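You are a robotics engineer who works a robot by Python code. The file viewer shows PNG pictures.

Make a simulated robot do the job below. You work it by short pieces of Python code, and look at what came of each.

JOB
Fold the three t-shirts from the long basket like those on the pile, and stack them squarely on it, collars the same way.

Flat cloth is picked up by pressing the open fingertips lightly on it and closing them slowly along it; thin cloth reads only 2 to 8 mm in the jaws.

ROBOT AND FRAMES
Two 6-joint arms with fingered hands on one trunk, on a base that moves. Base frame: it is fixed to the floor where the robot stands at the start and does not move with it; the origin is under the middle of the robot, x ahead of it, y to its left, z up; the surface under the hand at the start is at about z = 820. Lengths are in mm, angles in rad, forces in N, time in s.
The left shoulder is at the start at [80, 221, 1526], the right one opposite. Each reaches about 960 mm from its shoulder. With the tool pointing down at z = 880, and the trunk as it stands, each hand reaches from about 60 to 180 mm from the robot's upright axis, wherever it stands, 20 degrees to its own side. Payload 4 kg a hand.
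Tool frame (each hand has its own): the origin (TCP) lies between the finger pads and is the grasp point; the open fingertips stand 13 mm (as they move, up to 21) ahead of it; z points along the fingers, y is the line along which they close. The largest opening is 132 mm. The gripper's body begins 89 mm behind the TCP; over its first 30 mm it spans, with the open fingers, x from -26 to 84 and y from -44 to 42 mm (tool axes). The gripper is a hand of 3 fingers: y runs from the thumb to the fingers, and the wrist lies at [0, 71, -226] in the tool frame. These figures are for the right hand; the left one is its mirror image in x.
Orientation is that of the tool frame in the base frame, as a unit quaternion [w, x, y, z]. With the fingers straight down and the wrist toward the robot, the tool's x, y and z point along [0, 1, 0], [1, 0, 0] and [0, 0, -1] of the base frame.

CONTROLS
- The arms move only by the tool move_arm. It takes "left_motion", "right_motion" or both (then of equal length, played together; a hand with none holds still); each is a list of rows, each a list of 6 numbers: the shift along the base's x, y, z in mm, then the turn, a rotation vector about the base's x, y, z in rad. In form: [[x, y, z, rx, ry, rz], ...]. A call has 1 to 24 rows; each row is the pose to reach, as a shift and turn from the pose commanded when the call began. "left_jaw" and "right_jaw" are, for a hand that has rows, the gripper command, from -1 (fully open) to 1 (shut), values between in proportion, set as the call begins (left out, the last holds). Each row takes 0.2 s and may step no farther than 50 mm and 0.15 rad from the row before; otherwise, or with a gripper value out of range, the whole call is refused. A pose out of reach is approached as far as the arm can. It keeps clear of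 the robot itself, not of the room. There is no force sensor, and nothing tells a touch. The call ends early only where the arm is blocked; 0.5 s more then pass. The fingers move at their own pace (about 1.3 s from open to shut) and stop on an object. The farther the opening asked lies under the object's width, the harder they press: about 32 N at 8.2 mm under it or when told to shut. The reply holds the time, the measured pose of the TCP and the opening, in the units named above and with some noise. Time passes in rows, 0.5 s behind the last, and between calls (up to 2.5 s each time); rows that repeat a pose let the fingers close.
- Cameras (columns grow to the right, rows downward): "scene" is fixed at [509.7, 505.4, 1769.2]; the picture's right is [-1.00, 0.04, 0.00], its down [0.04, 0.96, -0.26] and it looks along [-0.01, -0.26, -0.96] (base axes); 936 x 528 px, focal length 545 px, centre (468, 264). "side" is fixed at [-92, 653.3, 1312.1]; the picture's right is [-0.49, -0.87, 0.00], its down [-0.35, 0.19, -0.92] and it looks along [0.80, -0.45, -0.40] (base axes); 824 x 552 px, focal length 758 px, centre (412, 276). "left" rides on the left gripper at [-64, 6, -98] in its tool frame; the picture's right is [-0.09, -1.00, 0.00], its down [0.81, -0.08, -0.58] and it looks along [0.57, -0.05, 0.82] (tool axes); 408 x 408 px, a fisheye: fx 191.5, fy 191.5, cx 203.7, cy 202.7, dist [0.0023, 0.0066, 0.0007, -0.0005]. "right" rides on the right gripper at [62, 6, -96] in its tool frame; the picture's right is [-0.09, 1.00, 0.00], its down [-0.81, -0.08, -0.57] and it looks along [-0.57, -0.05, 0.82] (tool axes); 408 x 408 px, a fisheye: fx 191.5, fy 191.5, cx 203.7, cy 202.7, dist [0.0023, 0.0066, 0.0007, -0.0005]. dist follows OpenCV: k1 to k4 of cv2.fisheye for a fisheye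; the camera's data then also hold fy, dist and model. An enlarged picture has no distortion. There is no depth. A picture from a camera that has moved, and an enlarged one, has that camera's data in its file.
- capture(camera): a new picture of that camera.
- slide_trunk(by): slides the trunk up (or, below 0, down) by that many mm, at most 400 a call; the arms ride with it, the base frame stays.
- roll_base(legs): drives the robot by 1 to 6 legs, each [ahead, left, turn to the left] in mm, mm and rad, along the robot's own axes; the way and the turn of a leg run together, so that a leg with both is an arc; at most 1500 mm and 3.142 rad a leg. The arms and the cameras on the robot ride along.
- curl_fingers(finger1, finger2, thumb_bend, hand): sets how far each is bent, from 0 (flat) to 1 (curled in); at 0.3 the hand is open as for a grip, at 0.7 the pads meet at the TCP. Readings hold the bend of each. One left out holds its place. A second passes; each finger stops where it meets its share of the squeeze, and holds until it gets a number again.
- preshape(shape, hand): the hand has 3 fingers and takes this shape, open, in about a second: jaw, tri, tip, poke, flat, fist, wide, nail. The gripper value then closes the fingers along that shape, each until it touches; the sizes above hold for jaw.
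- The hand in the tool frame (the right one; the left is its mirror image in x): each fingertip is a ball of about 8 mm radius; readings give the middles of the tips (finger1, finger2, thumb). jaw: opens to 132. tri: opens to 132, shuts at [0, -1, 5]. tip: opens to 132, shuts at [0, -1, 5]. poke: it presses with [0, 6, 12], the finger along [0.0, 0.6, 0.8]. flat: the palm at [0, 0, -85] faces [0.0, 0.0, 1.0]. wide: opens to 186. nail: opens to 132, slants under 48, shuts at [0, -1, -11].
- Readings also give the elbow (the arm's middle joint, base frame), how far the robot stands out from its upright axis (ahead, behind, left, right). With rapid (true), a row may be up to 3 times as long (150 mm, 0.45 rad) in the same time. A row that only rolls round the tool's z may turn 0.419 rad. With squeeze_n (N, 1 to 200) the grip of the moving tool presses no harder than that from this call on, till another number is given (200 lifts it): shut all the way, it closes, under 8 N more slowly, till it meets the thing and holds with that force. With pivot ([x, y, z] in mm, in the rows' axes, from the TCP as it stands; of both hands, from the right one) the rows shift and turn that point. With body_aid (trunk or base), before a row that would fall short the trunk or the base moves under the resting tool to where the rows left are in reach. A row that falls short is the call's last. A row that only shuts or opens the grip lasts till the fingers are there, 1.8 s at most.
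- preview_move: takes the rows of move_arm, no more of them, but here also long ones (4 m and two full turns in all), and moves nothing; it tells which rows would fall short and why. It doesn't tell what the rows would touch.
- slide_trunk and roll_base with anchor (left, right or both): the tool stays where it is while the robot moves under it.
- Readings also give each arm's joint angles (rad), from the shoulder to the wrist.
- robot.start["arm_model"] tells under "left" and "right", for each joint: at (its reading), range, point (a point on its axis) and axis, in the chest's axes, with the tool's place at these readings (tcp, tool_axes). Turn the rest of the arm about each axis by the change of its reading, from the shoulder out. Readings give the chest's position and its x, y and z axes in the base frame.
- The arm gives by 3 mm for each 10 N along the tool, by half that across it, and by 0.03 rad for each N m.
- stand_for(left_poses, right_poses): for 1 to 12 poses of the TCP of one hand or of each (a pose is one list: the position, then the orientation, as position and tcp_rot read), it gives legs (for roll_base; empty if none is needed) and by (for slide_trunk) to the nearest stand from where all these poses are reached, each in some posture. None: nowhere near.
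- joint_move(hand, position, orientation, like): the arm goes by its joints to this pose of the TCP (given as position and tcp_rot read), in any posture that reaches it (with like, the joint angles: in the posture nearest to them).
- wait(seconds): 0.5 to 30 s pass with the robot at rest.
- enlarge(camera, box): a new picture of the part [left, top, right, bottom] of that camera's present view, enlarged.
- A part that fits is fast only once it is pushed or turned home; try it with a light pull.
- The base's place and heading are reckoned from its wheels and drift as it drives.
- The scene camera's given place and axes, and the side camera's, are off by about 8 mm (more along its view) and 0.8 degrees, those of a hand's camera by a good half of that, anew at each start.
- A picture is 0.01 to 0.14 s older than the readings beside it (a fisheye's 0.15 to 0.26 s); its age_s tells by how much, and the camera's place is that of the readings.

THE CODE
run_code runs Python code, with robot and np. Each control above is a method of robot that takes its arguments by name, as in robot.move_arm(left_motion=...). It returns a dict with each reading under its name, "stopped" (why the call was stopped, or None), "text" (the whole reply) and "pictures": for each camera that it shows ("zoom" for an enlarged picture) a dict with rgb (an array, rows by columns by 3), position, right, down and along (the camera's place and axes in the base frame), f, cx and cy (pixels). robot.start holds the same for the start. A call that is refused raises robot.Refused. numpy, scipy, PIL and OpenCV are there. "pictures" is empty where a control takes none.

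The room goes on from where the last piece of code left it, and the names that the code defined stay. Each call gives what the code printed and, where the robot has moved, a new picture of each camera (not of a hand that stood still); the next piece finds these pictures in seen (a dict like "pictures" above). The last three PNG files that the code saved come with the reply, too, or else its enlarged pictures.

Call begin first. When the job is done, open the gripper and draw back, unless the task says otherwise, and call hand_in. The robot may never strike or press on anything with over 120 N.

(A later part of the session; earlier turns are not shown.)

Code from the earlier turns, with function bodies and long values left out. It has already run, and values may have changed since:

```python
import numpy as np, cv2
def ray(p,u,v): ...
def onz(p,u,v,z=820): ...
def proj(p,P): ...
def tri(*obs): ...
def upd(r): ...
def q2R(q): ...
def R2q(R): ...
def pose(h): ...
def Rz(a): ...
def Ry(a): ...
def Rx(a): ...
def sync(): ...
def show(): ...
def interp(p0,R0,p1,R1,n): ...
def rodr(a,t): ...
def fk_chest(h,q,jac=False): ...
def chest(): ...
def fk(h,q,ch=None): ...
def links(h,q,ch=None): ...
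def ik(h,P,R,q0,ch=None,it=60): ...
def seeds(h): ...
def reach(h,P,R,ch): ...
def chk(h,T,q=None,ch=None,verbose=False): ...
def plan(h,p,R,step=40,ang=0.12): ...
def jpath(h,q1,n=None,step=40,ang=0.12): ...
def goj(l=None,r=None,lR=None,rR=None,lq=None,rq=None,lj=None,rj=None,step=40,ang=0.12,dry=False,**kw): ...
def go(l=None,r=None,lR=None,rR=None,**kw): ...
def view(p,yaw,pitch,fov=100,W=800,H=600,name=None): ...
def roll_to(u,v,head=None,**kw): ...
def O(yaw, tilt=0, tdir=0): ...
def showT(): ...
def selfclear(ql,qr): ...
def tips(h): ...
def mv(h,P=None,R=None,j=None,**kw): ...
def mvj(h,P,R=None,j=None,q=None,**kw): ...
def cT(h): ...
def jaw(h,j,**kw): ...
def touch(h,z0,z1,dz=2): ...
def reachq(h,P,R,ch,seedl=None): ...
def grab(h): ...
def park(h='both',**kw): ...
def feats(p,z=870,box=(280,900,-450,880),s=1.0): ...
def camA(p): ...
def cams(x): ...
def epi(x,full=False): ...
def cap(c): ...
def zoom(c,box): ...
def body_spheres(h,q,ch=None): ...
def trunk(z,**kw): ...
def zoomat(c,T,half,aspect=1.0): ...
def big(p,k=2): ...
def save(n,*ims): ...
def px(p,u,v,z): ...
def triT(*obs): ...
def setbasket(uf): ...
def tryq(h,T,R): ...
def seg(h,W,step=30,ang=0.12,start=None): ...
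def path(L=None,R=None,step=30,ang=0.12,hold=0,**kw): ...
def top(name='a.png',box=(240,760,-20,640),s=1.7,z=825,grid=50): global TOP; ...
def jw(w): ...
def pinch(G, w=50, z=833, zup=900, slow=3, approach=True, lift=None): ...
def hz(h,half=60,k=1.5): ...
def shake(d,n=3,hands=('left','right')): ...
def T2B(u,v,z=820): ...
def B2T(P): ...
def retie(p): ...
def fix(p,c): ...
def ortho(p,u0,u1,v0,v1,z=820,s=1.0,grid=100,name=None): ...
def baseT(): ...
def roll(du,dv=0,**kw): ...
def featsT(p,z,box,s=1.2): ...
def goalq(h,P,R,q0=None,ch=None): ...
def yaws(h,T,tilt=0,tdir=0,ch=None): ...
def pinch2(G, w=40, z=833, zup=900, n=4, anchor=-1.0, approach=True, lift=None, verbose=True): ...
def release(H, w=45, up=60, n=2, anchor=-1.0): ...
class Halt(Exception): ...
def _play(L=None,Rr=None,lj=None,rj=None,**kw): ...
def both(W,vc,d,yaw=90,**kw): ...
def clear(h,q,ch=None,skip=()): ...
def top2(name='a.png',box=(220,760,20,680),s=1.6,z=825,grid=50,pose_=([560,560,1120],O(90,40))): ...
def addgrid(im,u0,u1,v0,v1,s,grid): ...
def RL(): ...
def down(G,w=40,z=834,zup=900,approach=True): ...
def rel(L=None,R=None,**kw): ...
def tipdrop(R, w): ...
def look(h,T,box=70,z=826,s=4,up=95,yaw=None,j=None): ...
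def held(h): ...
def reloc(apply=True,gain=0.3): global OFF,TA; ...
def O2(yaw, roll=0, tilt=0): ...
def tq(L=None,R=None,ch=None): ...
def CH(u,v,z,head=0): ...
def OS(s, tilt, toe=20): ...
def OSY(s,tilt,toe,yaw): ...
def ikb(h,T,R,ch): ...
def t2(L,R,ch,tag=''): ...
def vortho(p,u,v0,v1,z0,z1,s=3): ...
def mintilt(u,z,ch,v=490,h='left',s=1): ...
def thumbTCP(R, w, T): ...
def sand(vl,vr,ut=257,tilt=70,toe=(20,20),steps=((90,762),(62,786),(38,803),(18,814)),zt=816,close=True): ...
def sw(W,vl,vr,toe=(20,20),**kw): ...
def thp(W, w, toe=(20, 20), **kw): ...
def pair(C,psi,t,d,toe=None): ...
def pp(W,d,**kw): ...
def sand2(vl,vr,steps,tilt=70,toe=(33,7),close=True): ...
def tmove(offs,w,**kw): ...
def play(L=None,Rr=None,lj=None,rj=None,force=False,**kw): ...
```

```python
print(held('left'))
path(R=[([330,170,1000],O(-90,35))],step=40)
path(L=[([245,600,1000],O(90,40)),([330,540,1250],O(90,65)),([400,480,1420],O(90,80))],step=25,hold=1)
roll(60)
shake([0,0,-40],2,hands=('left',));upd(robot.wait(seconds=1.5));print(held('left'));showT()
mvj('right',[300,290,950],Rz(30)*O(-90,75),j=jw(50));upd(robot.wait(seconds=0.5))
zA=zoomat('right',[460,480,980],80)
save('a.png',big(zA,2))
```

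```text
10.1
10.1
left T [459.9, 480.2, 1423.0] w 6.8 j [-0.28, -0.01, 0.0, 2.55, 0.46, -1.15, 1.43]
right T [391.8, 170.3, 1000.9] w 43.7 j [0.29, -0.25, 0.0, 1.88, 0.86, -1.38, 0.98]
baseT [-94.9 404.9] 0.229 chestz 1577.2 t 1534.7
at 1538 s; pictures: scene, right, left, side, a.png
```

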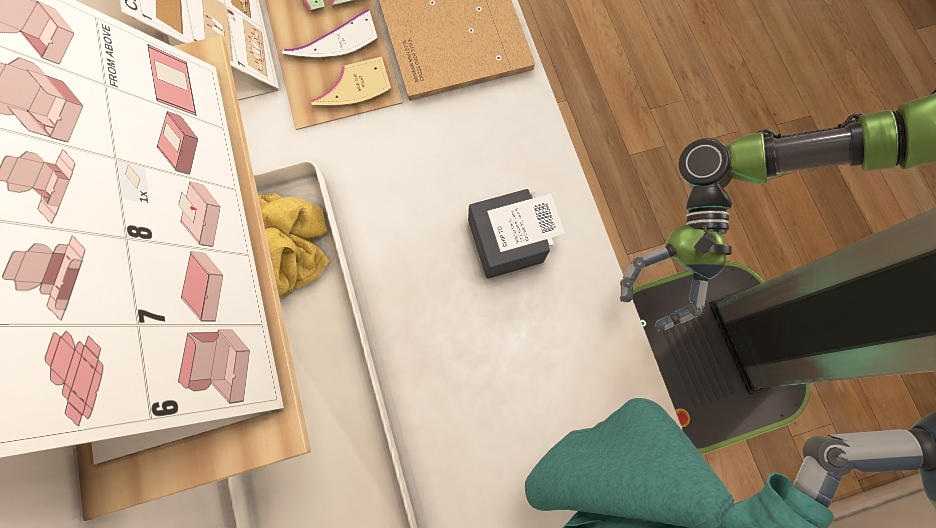

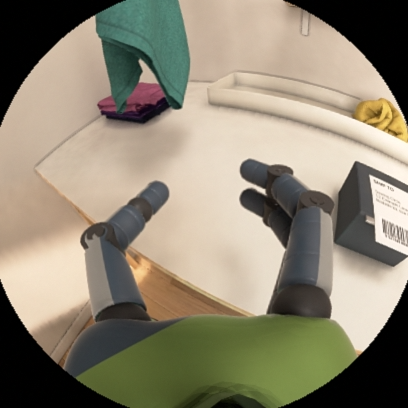

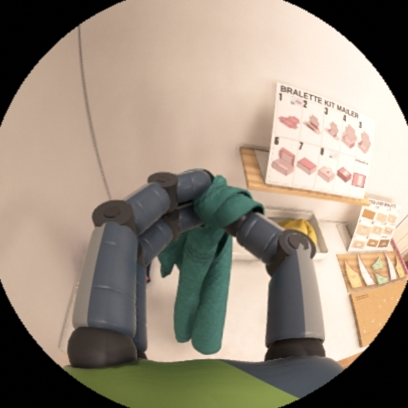

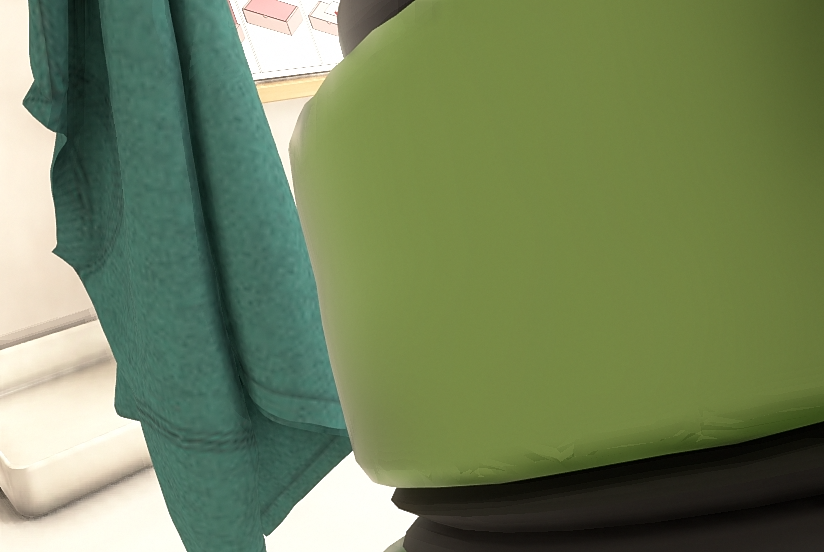

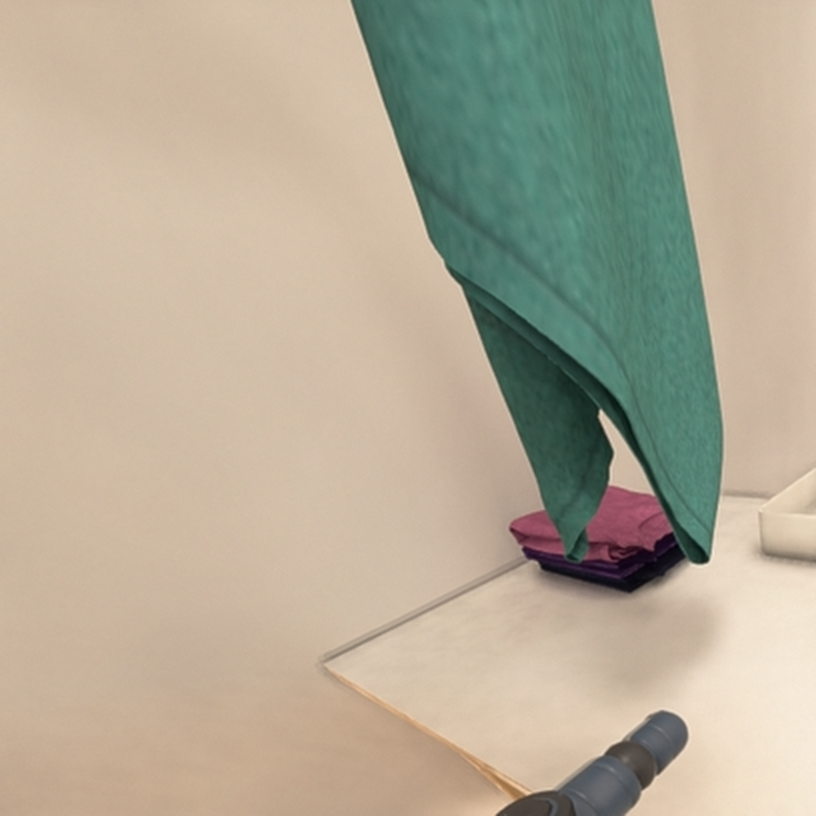

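```python
Rg=Rz(22)*O(-90,80)
mv('right',[320,440,905],Rg,step=25,hold=3);upd(robot.wait(seconds=0.5))
zB=zoomat('right',[460,490,950],70)
save('a.png',big(zB,2));showT()
```

```text
left T [460.4, 480.6, 1422.8] w 6.8 j [-0.28, -0.01, 0.0, 2.55, 0.46, -1.15, 1.43]
right T [320.9, 440.5, 904.8] w 49.4 j [-0.61, -0.2, 0.0, 1.03, 2.38, -0.74, -0.92]
baseT [-94.9 404.9] 0.229 chestz 1577.4 t 1542.9
at 1543 s; pictures: scene, right, side, a.png
```

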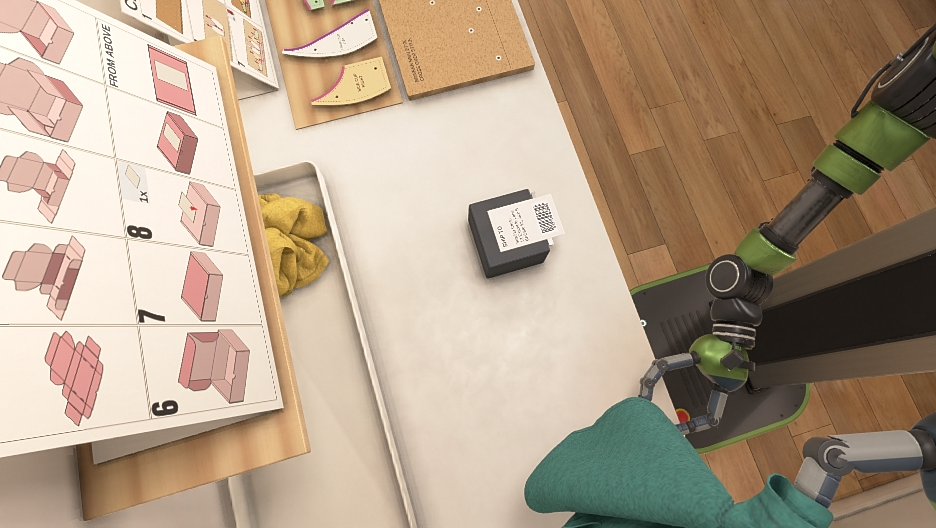

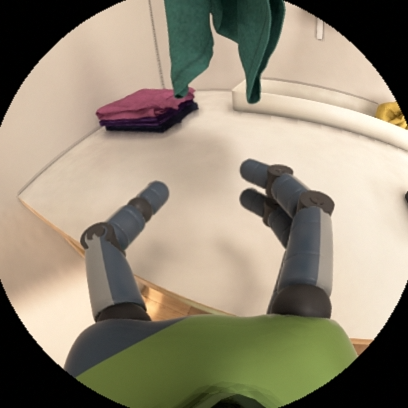

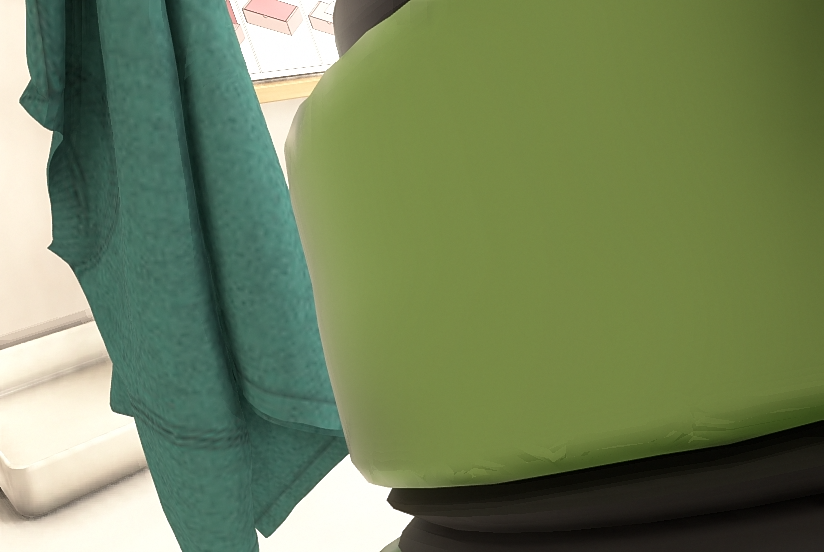

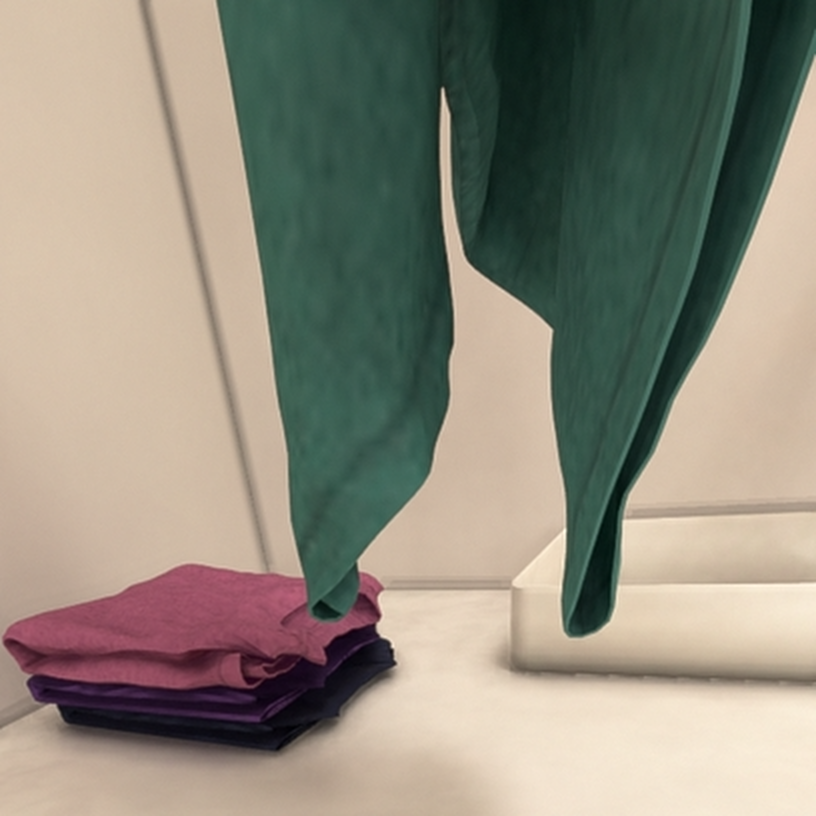

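```python
tip=triT((zA,575/2,560/2),(zB,324/2,618/2));print(tip,triT((zA,610/2,462/2),(zB,430/2,475/2)),triT((zA,700/2,563/2),(zB,585/2,636/2)))
tip=tip[0];d=np.array([np.cos(.38),np.sin(.38),0]);tg=tip+[0,-5,26]+d*4
path(R=[(tg-d*60+[0,0,-5],Rg),(tg,Rg)],step=15,hold=3,rj=jw(56))
save('a.png',big(cap('right'),2))
```

```text
(array([405.1, 496.7, 943.3]), array([0.7, 0.7])) (array([458.6, 483.4, 979.6]), array([11.9, 11.9])) (array([470.8, 430.9, 921.8]), array([1.4, 1.4]))
at 1547 s; pictures: scene, right, side, a.png
```

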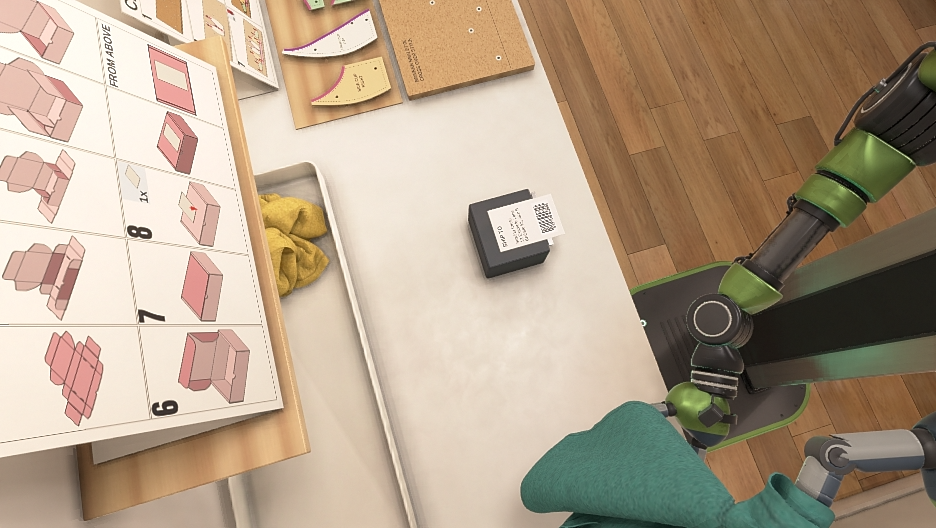

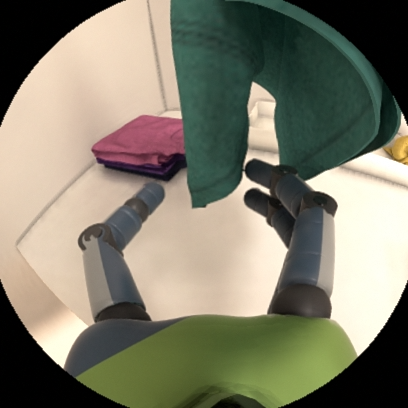

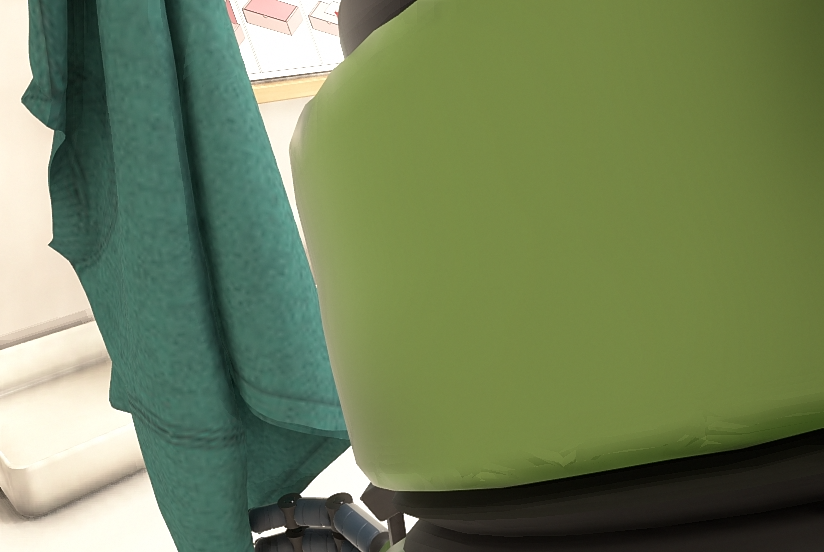

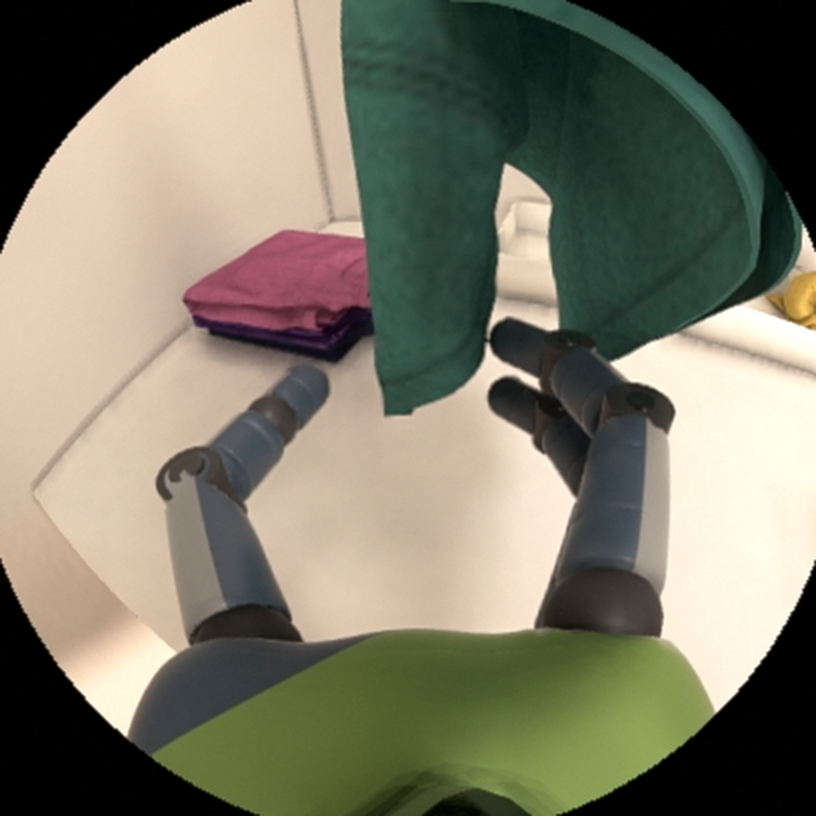

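```python
path(R=[(tg+d*12+[0,-3,-3],Rg)],step=8,hold=1)
jaw('right',0.7);jaw('right',1);upd(robot.wait(seconds=0.5));print(held('right'))
save('a.png',big(cap('right'),2))
if held('right')>8:
    Rp=[([420,400,1010],Rz(25)*O(-90,72)),([440,270,1130],Rz(20)*O(-90,65)),([460,200,1250],Rz(10)*O(-90,68)),([470,192,1335],O(-90,76))]
    Lp=[([465,490,1405],O(90,80)),([470,560,1390],O(90,79)),([470,610,1360],O(90,77)),([470,628,1335],O(90,76))]
    path(L=Lp,R=Rp,step=25,hold=2)
    upd(robot.wait(seconds=1));print(held('left'),held('right'))
```

```text
11.3
10.1 11.3
at 1558 s; pictures: scene, right, left, side, a.png
```

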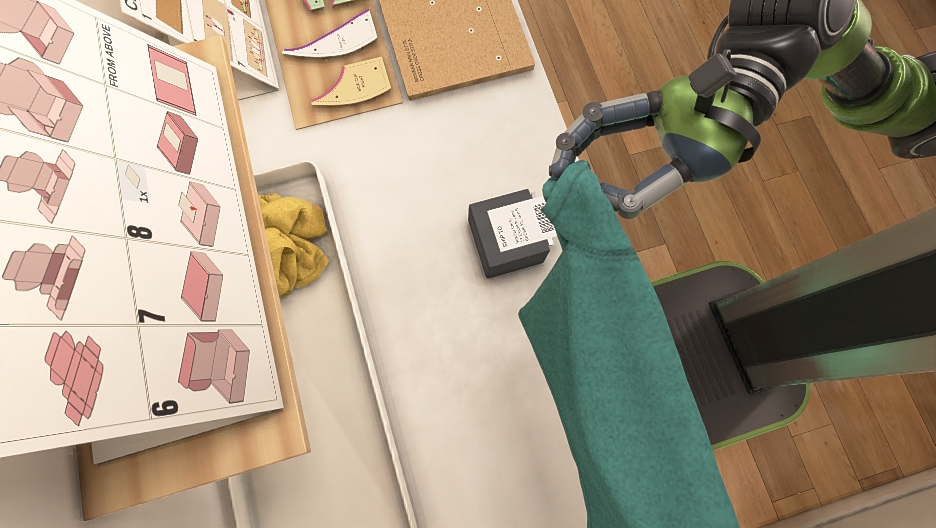

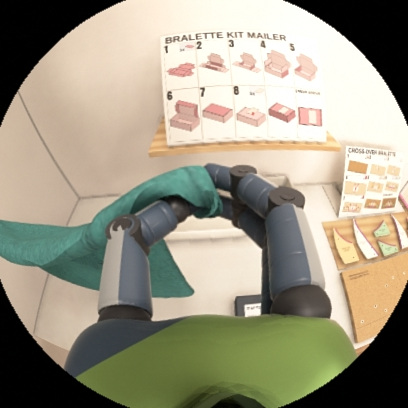

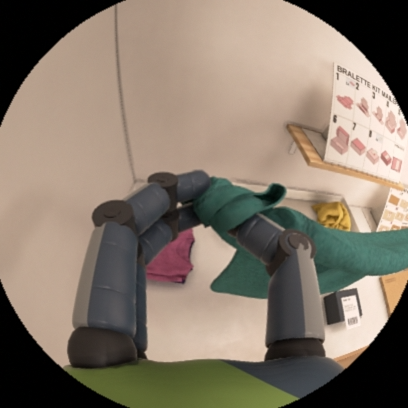

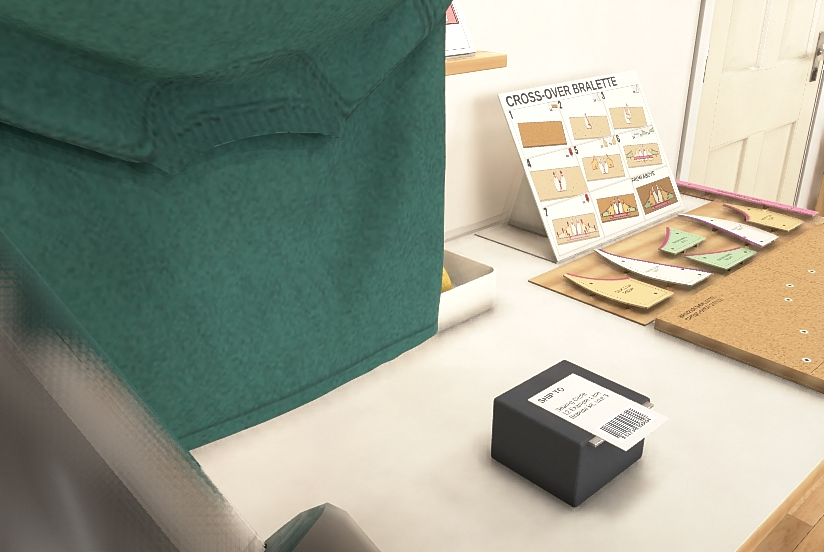

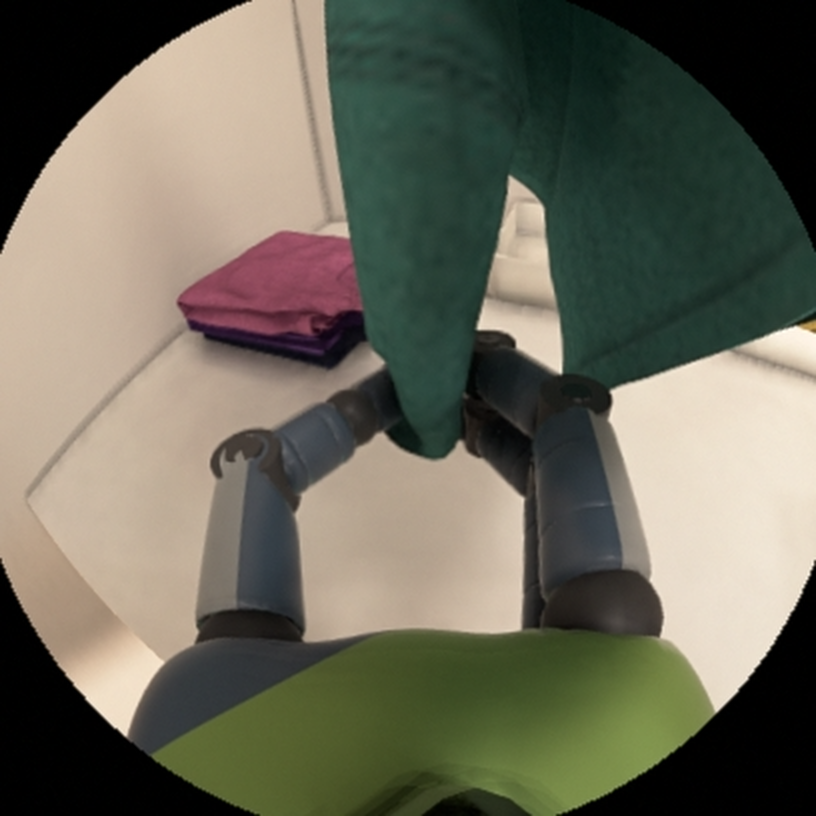

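```python
both([(470,1330,75)],412,445,step=15)
roll(140)
both([(675,1260,68)],412,445,step=20,hold=4)
pl=cap('left');pr=cap('right');save('b.png',np.hstack([pl['rgb'],pr['rgb']]))
both([(675,1200,64),(640,1165,62),(560,1115,56)],412,445,step=[15,20,20],hold=1)
roll(-200,anchor='both')
both([(460,1050,48),(340,970,38),(240,915,28),(238,860,20)],412,445,step=20,hold=1)
print(held('left'),held('right'))
top(box=(160,760,120,680),s=1.5)
```

```text
9.7 10.2
at 1582 s; pictures: scene, right, left, side, b.png, a.png
```

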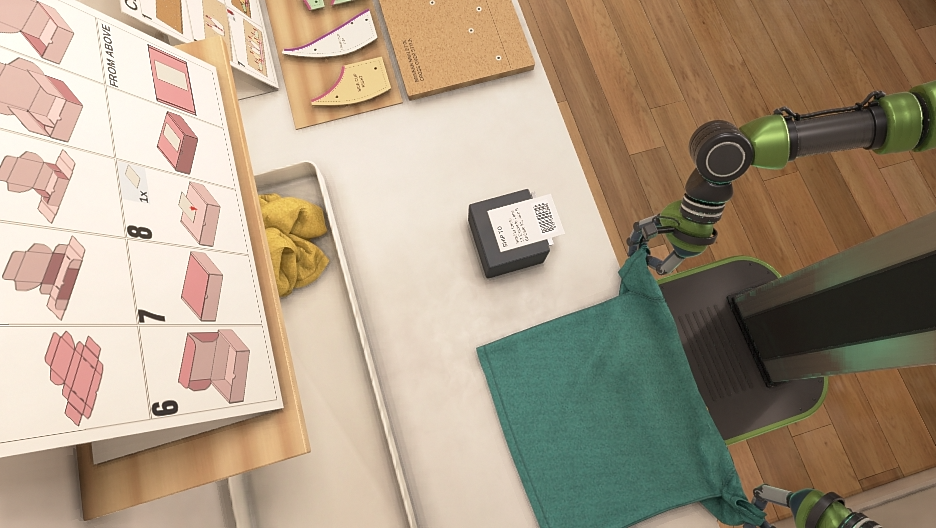

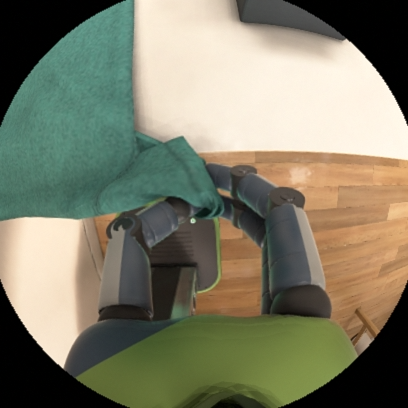

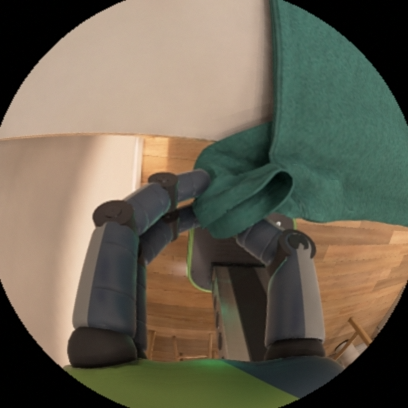

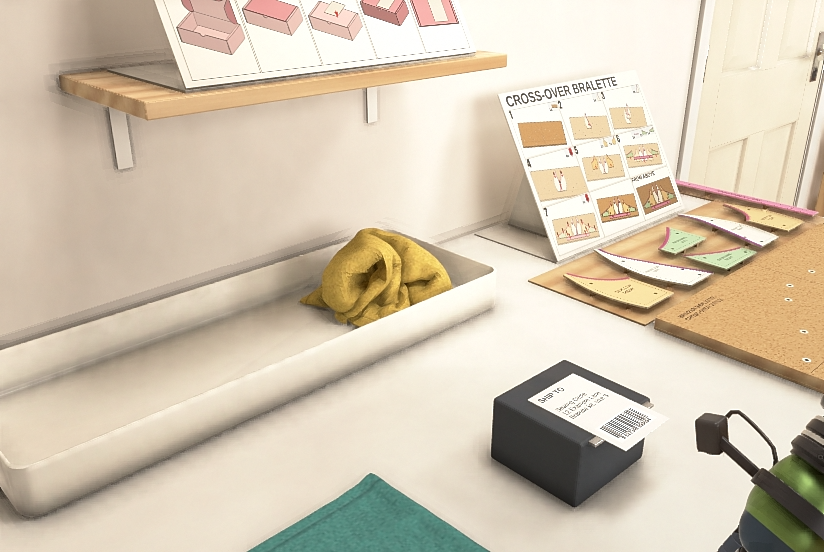

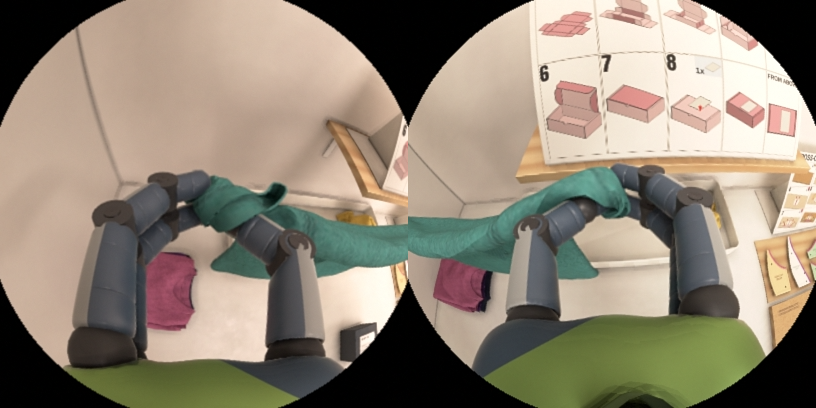

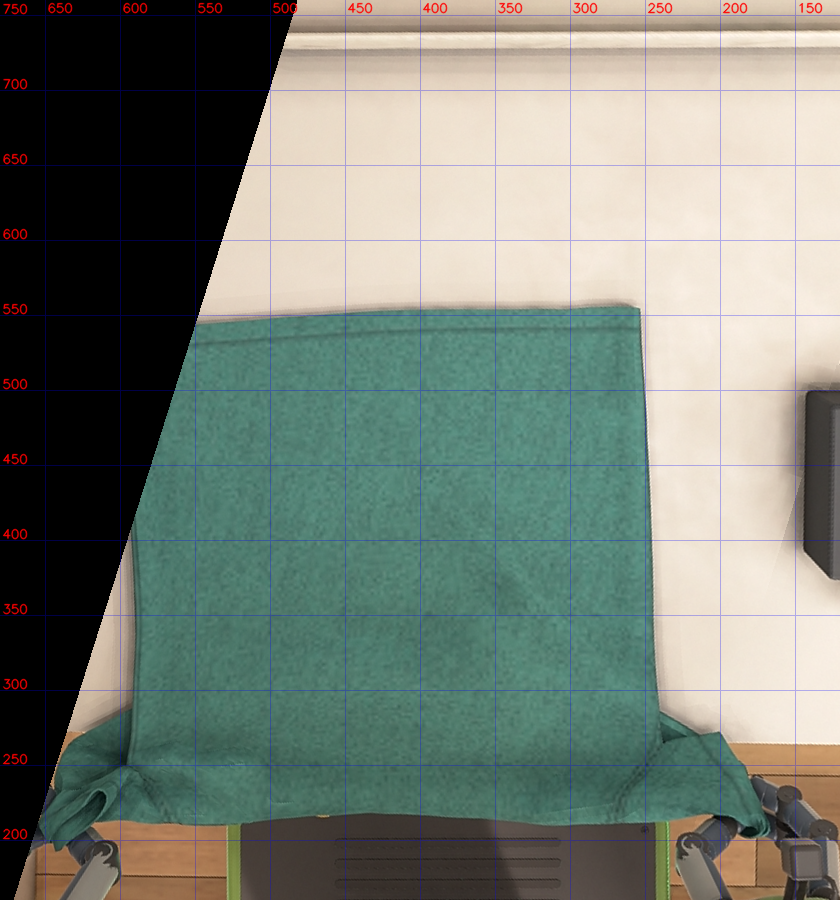

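```python
both([(318,850,12)],412,440,step=10,hold=1)
top(box=(160,760,120,680),s=1.5)
```

```text
at 1587 s; pictures: scene, right, left, side, a.png
```

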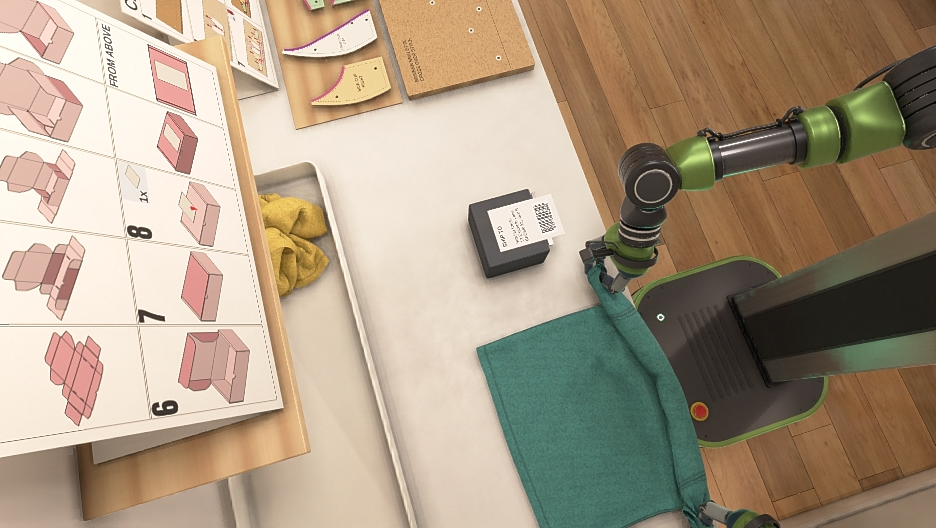

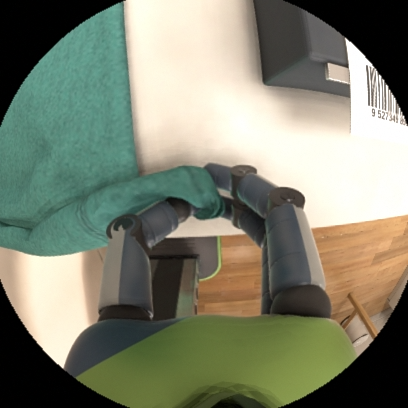

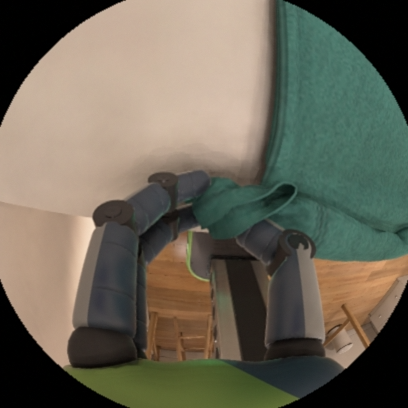

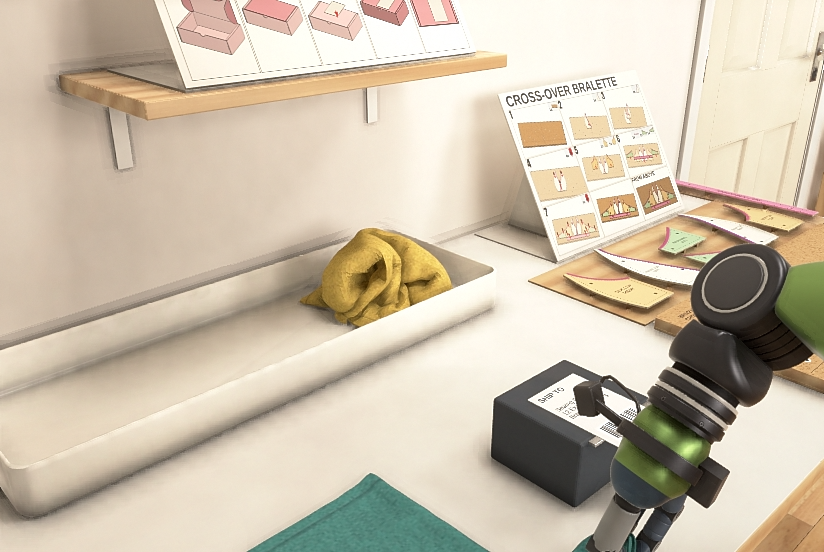

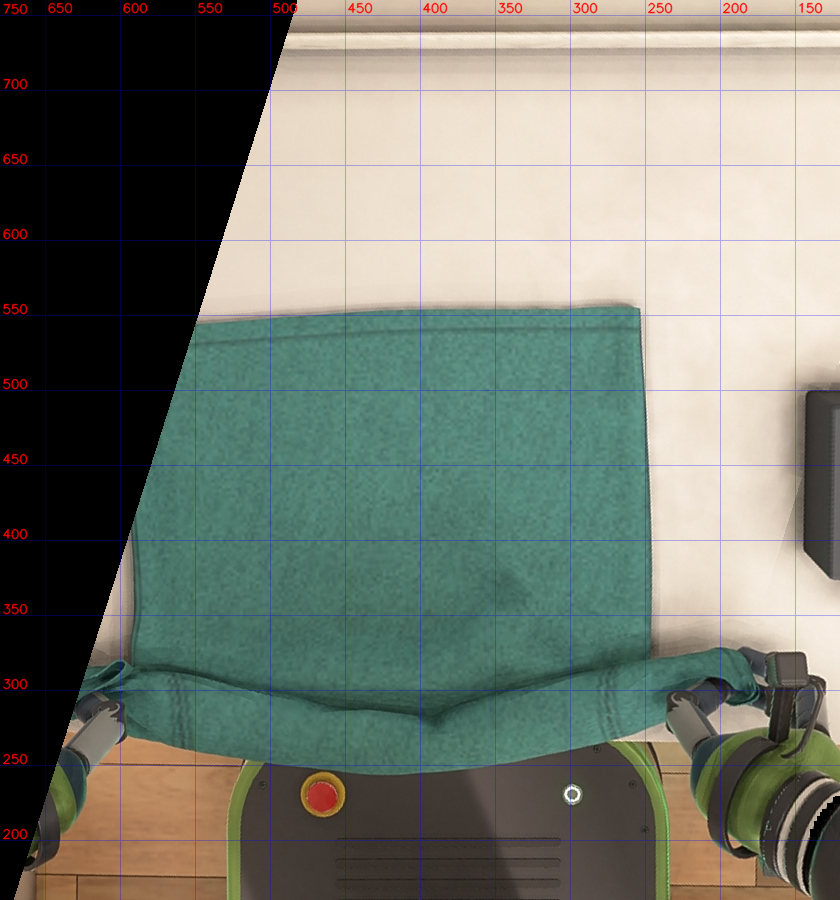

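```python
both([(312,846,8)],412,440,step=10)
release(['left','right'],w=34,up=2,anchor=-0.5)
path(L=[([305,690,856],O(90,8)),([320,700,930],O(90,10))],R=[([298,140,856],O(-90,8)),([290,130,940],O(-90,10))],step=12)
path(L=[([430,560,960],O(90,10))],R=[([400,260,980],O(-90,10))],step=40)
roll(60);trunk(1540);jaw('right',-1);RL()
top(box=(160,760,120,680),s=1.5)
```

```text
reloc [-7.052, -4.318, -0.017] inl 21
at 1603 s; pictures: scene, right, left, side, a.png
```

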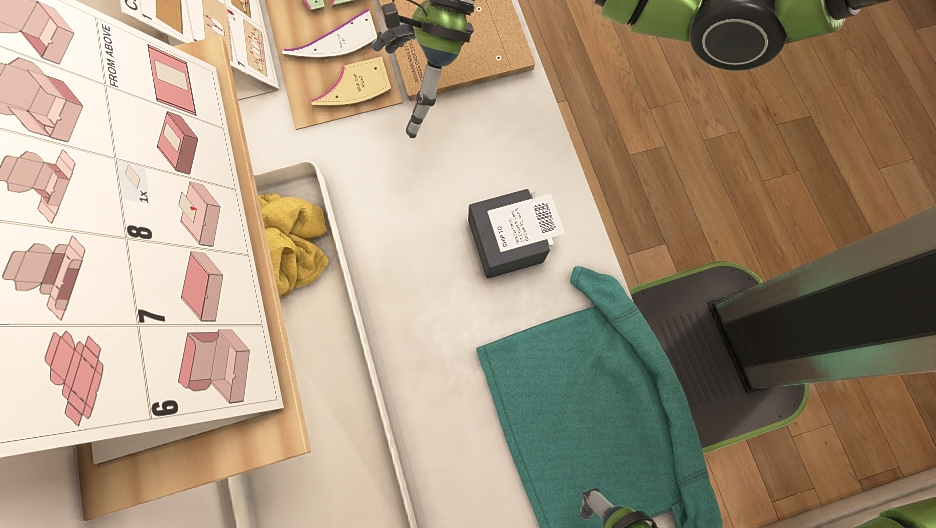

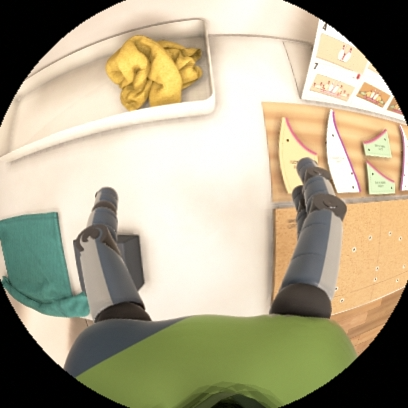

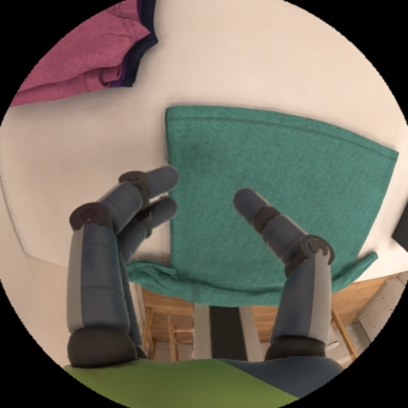

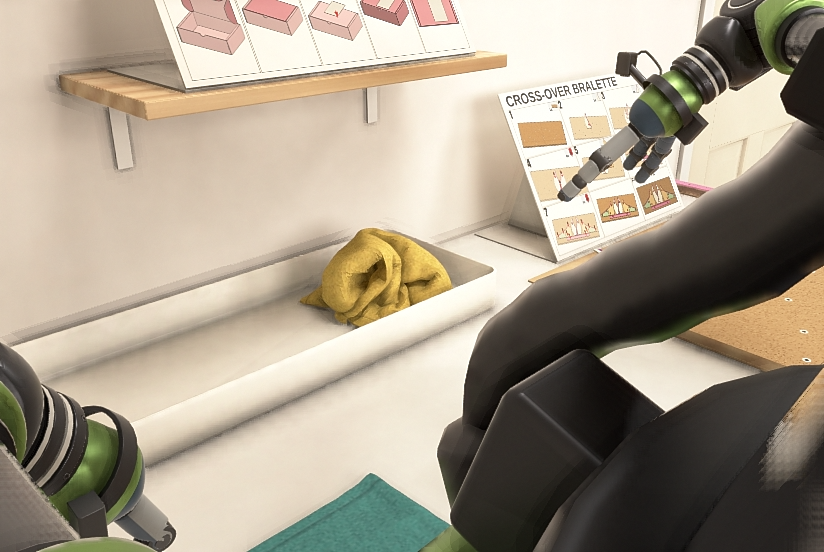

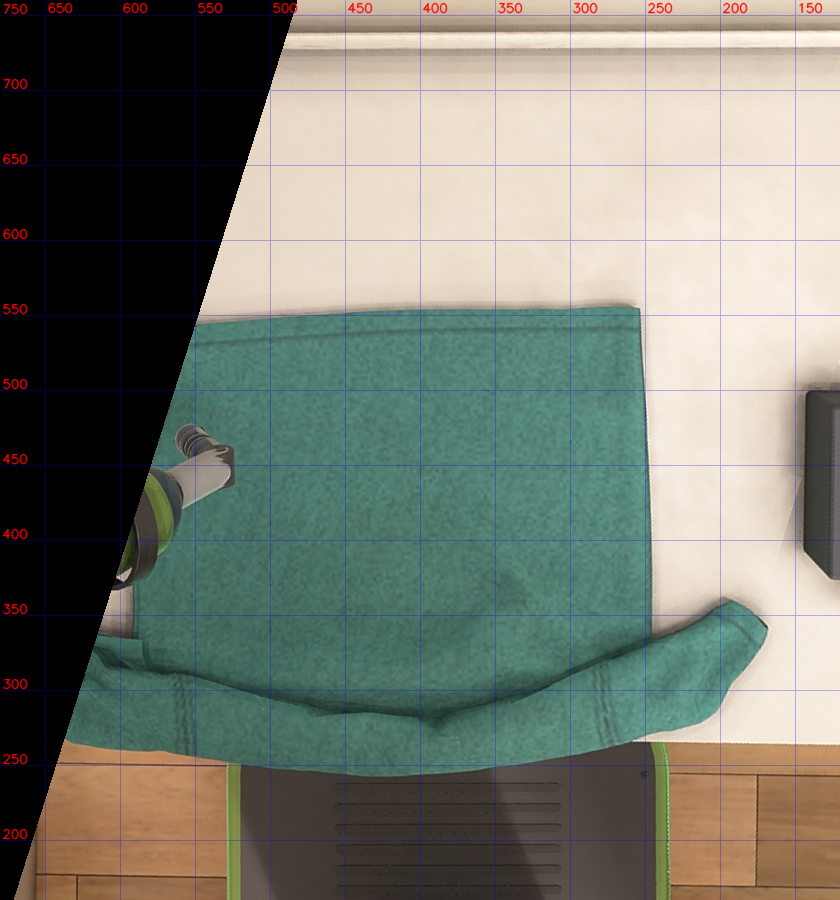

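```python
mv('right',[420,200,1000],O(-90,15),step=45)
down({'left':(440,535,O(90,0)),'right':(440,305,O(-90,0))},w=60,z=833,zup=900)
both([(300,833,0)],420,230,step=12,hold=4)
showT();save('a.png',np.hstack([big(cap('left'),2),big(cap('right'),2)]))
```

```text
left down [440.6 535.9 836.6] tipz [823.4 823.6 825. ]
right down [441.  305.4 836.2] tipz [822.9 823.  824. ]
left T [301.7, 536.2, 835.3] w 60.1 j [-0.05, -0.16, 0.0, 1.53, 0.72, -1.38, 1.49]
right T [303.4, 303.7, 836.7] w 59.4 j [-0.17, -0.13, 0.0, 1.52, 0.71, -1.32, 1.57]
baseT [-85.3 406.8] 0.229 chestz 1540.4 t 1614.4
at 1614 s; pictures: scene, right, left, side, a.png
```

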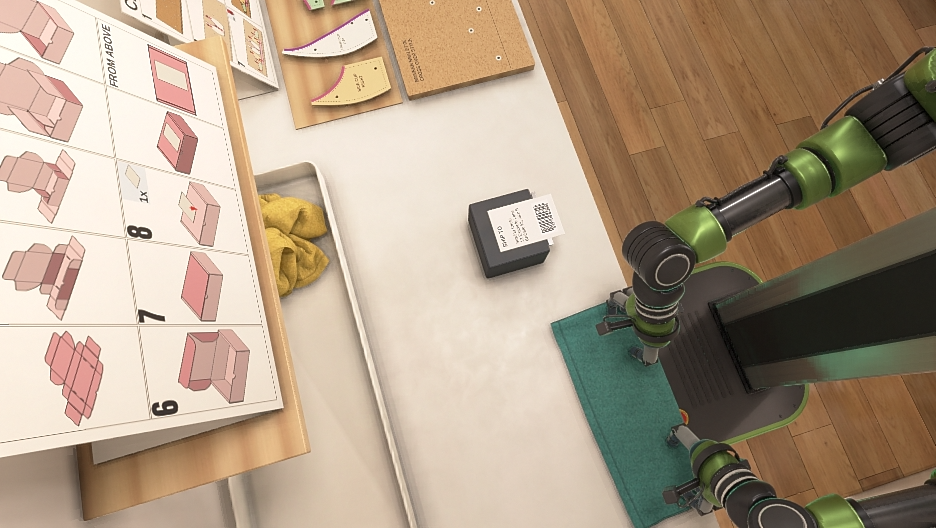

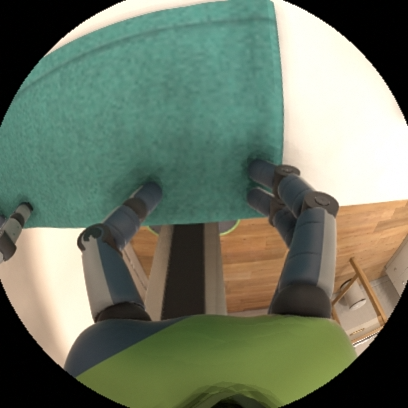

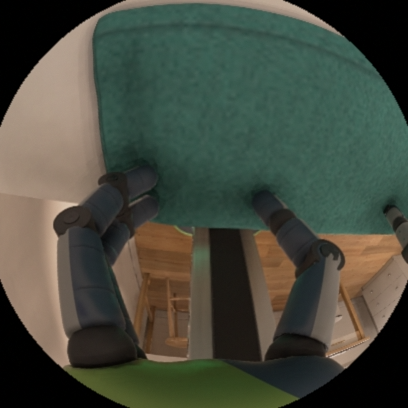

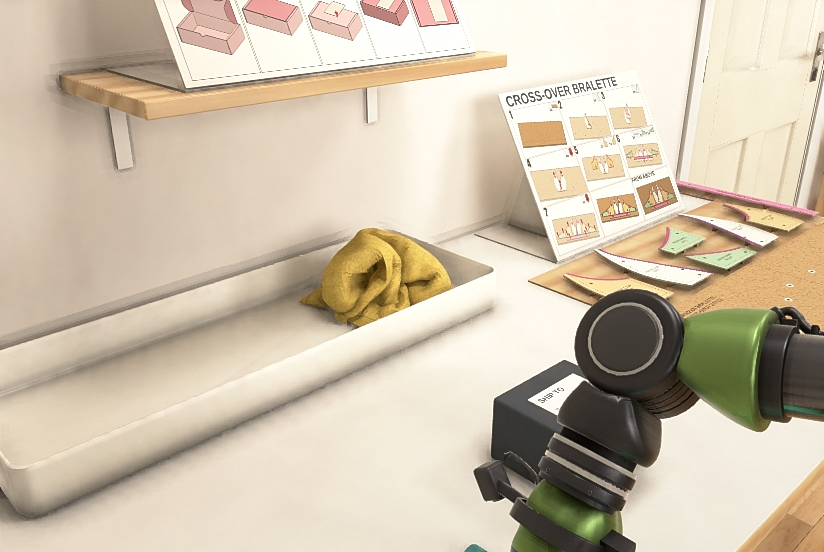

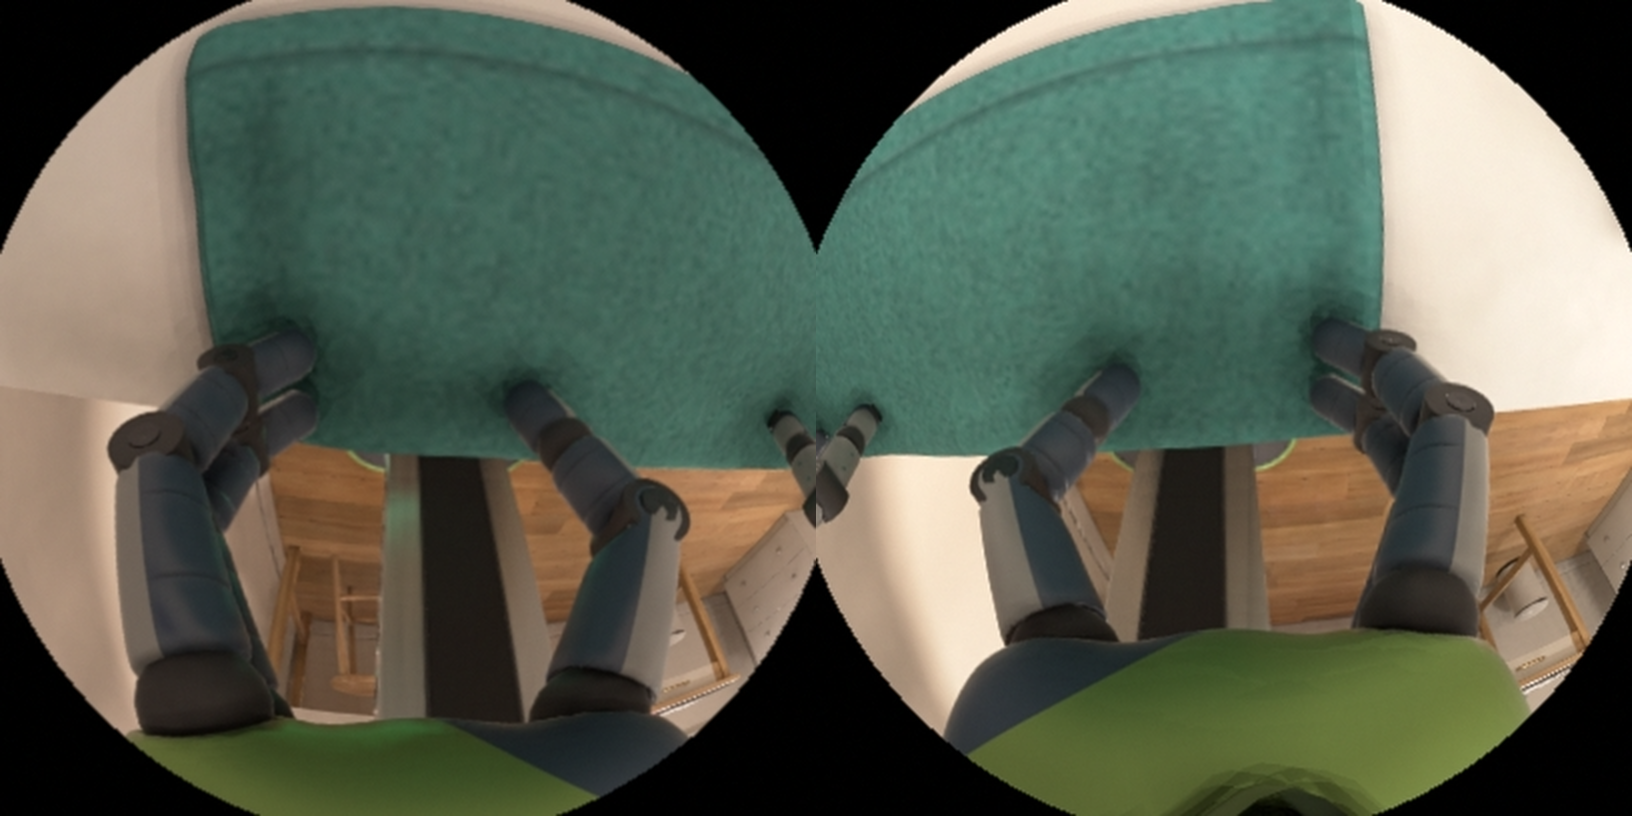

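```python
path(L=[([445,527,833],O(90,0))],R=[([440,297,833],O(-90,0))],step=10,hold=1)
top('b.png',box=(160,760,120,680),s=1.2)
roll(125)
path(L=[([610,525,833],O(90,0))],R=[([605,295,833],O(-90,0))],step=10,hold=1);showT()
rel([0,0,70],[0,0,70],step=30)
park('right',rj=-1);RL();jaw('left',-1)
top2(box=(220,760,120,700),s=1.6)
```

```text
left T [611.1, 526.5, 835.4] w 59.6 j [-0.05, 0.41, 0.0, 0.83, 0.73, -1.27, 1.39]
right T [606.9, 295.9, 836.8] w 59.9 j [-0.09, 0.41, 0.0, 0.83, 0.74, -1.26, 1.41]
baseT [ 37.5 402.4] 0.226 chestz 1540.1 t 1625.8
reloc [-0.886, 0.499, -0.009] inl 41
at 1636 s; pictures: scene, right, left, side, b.png, a.png
```

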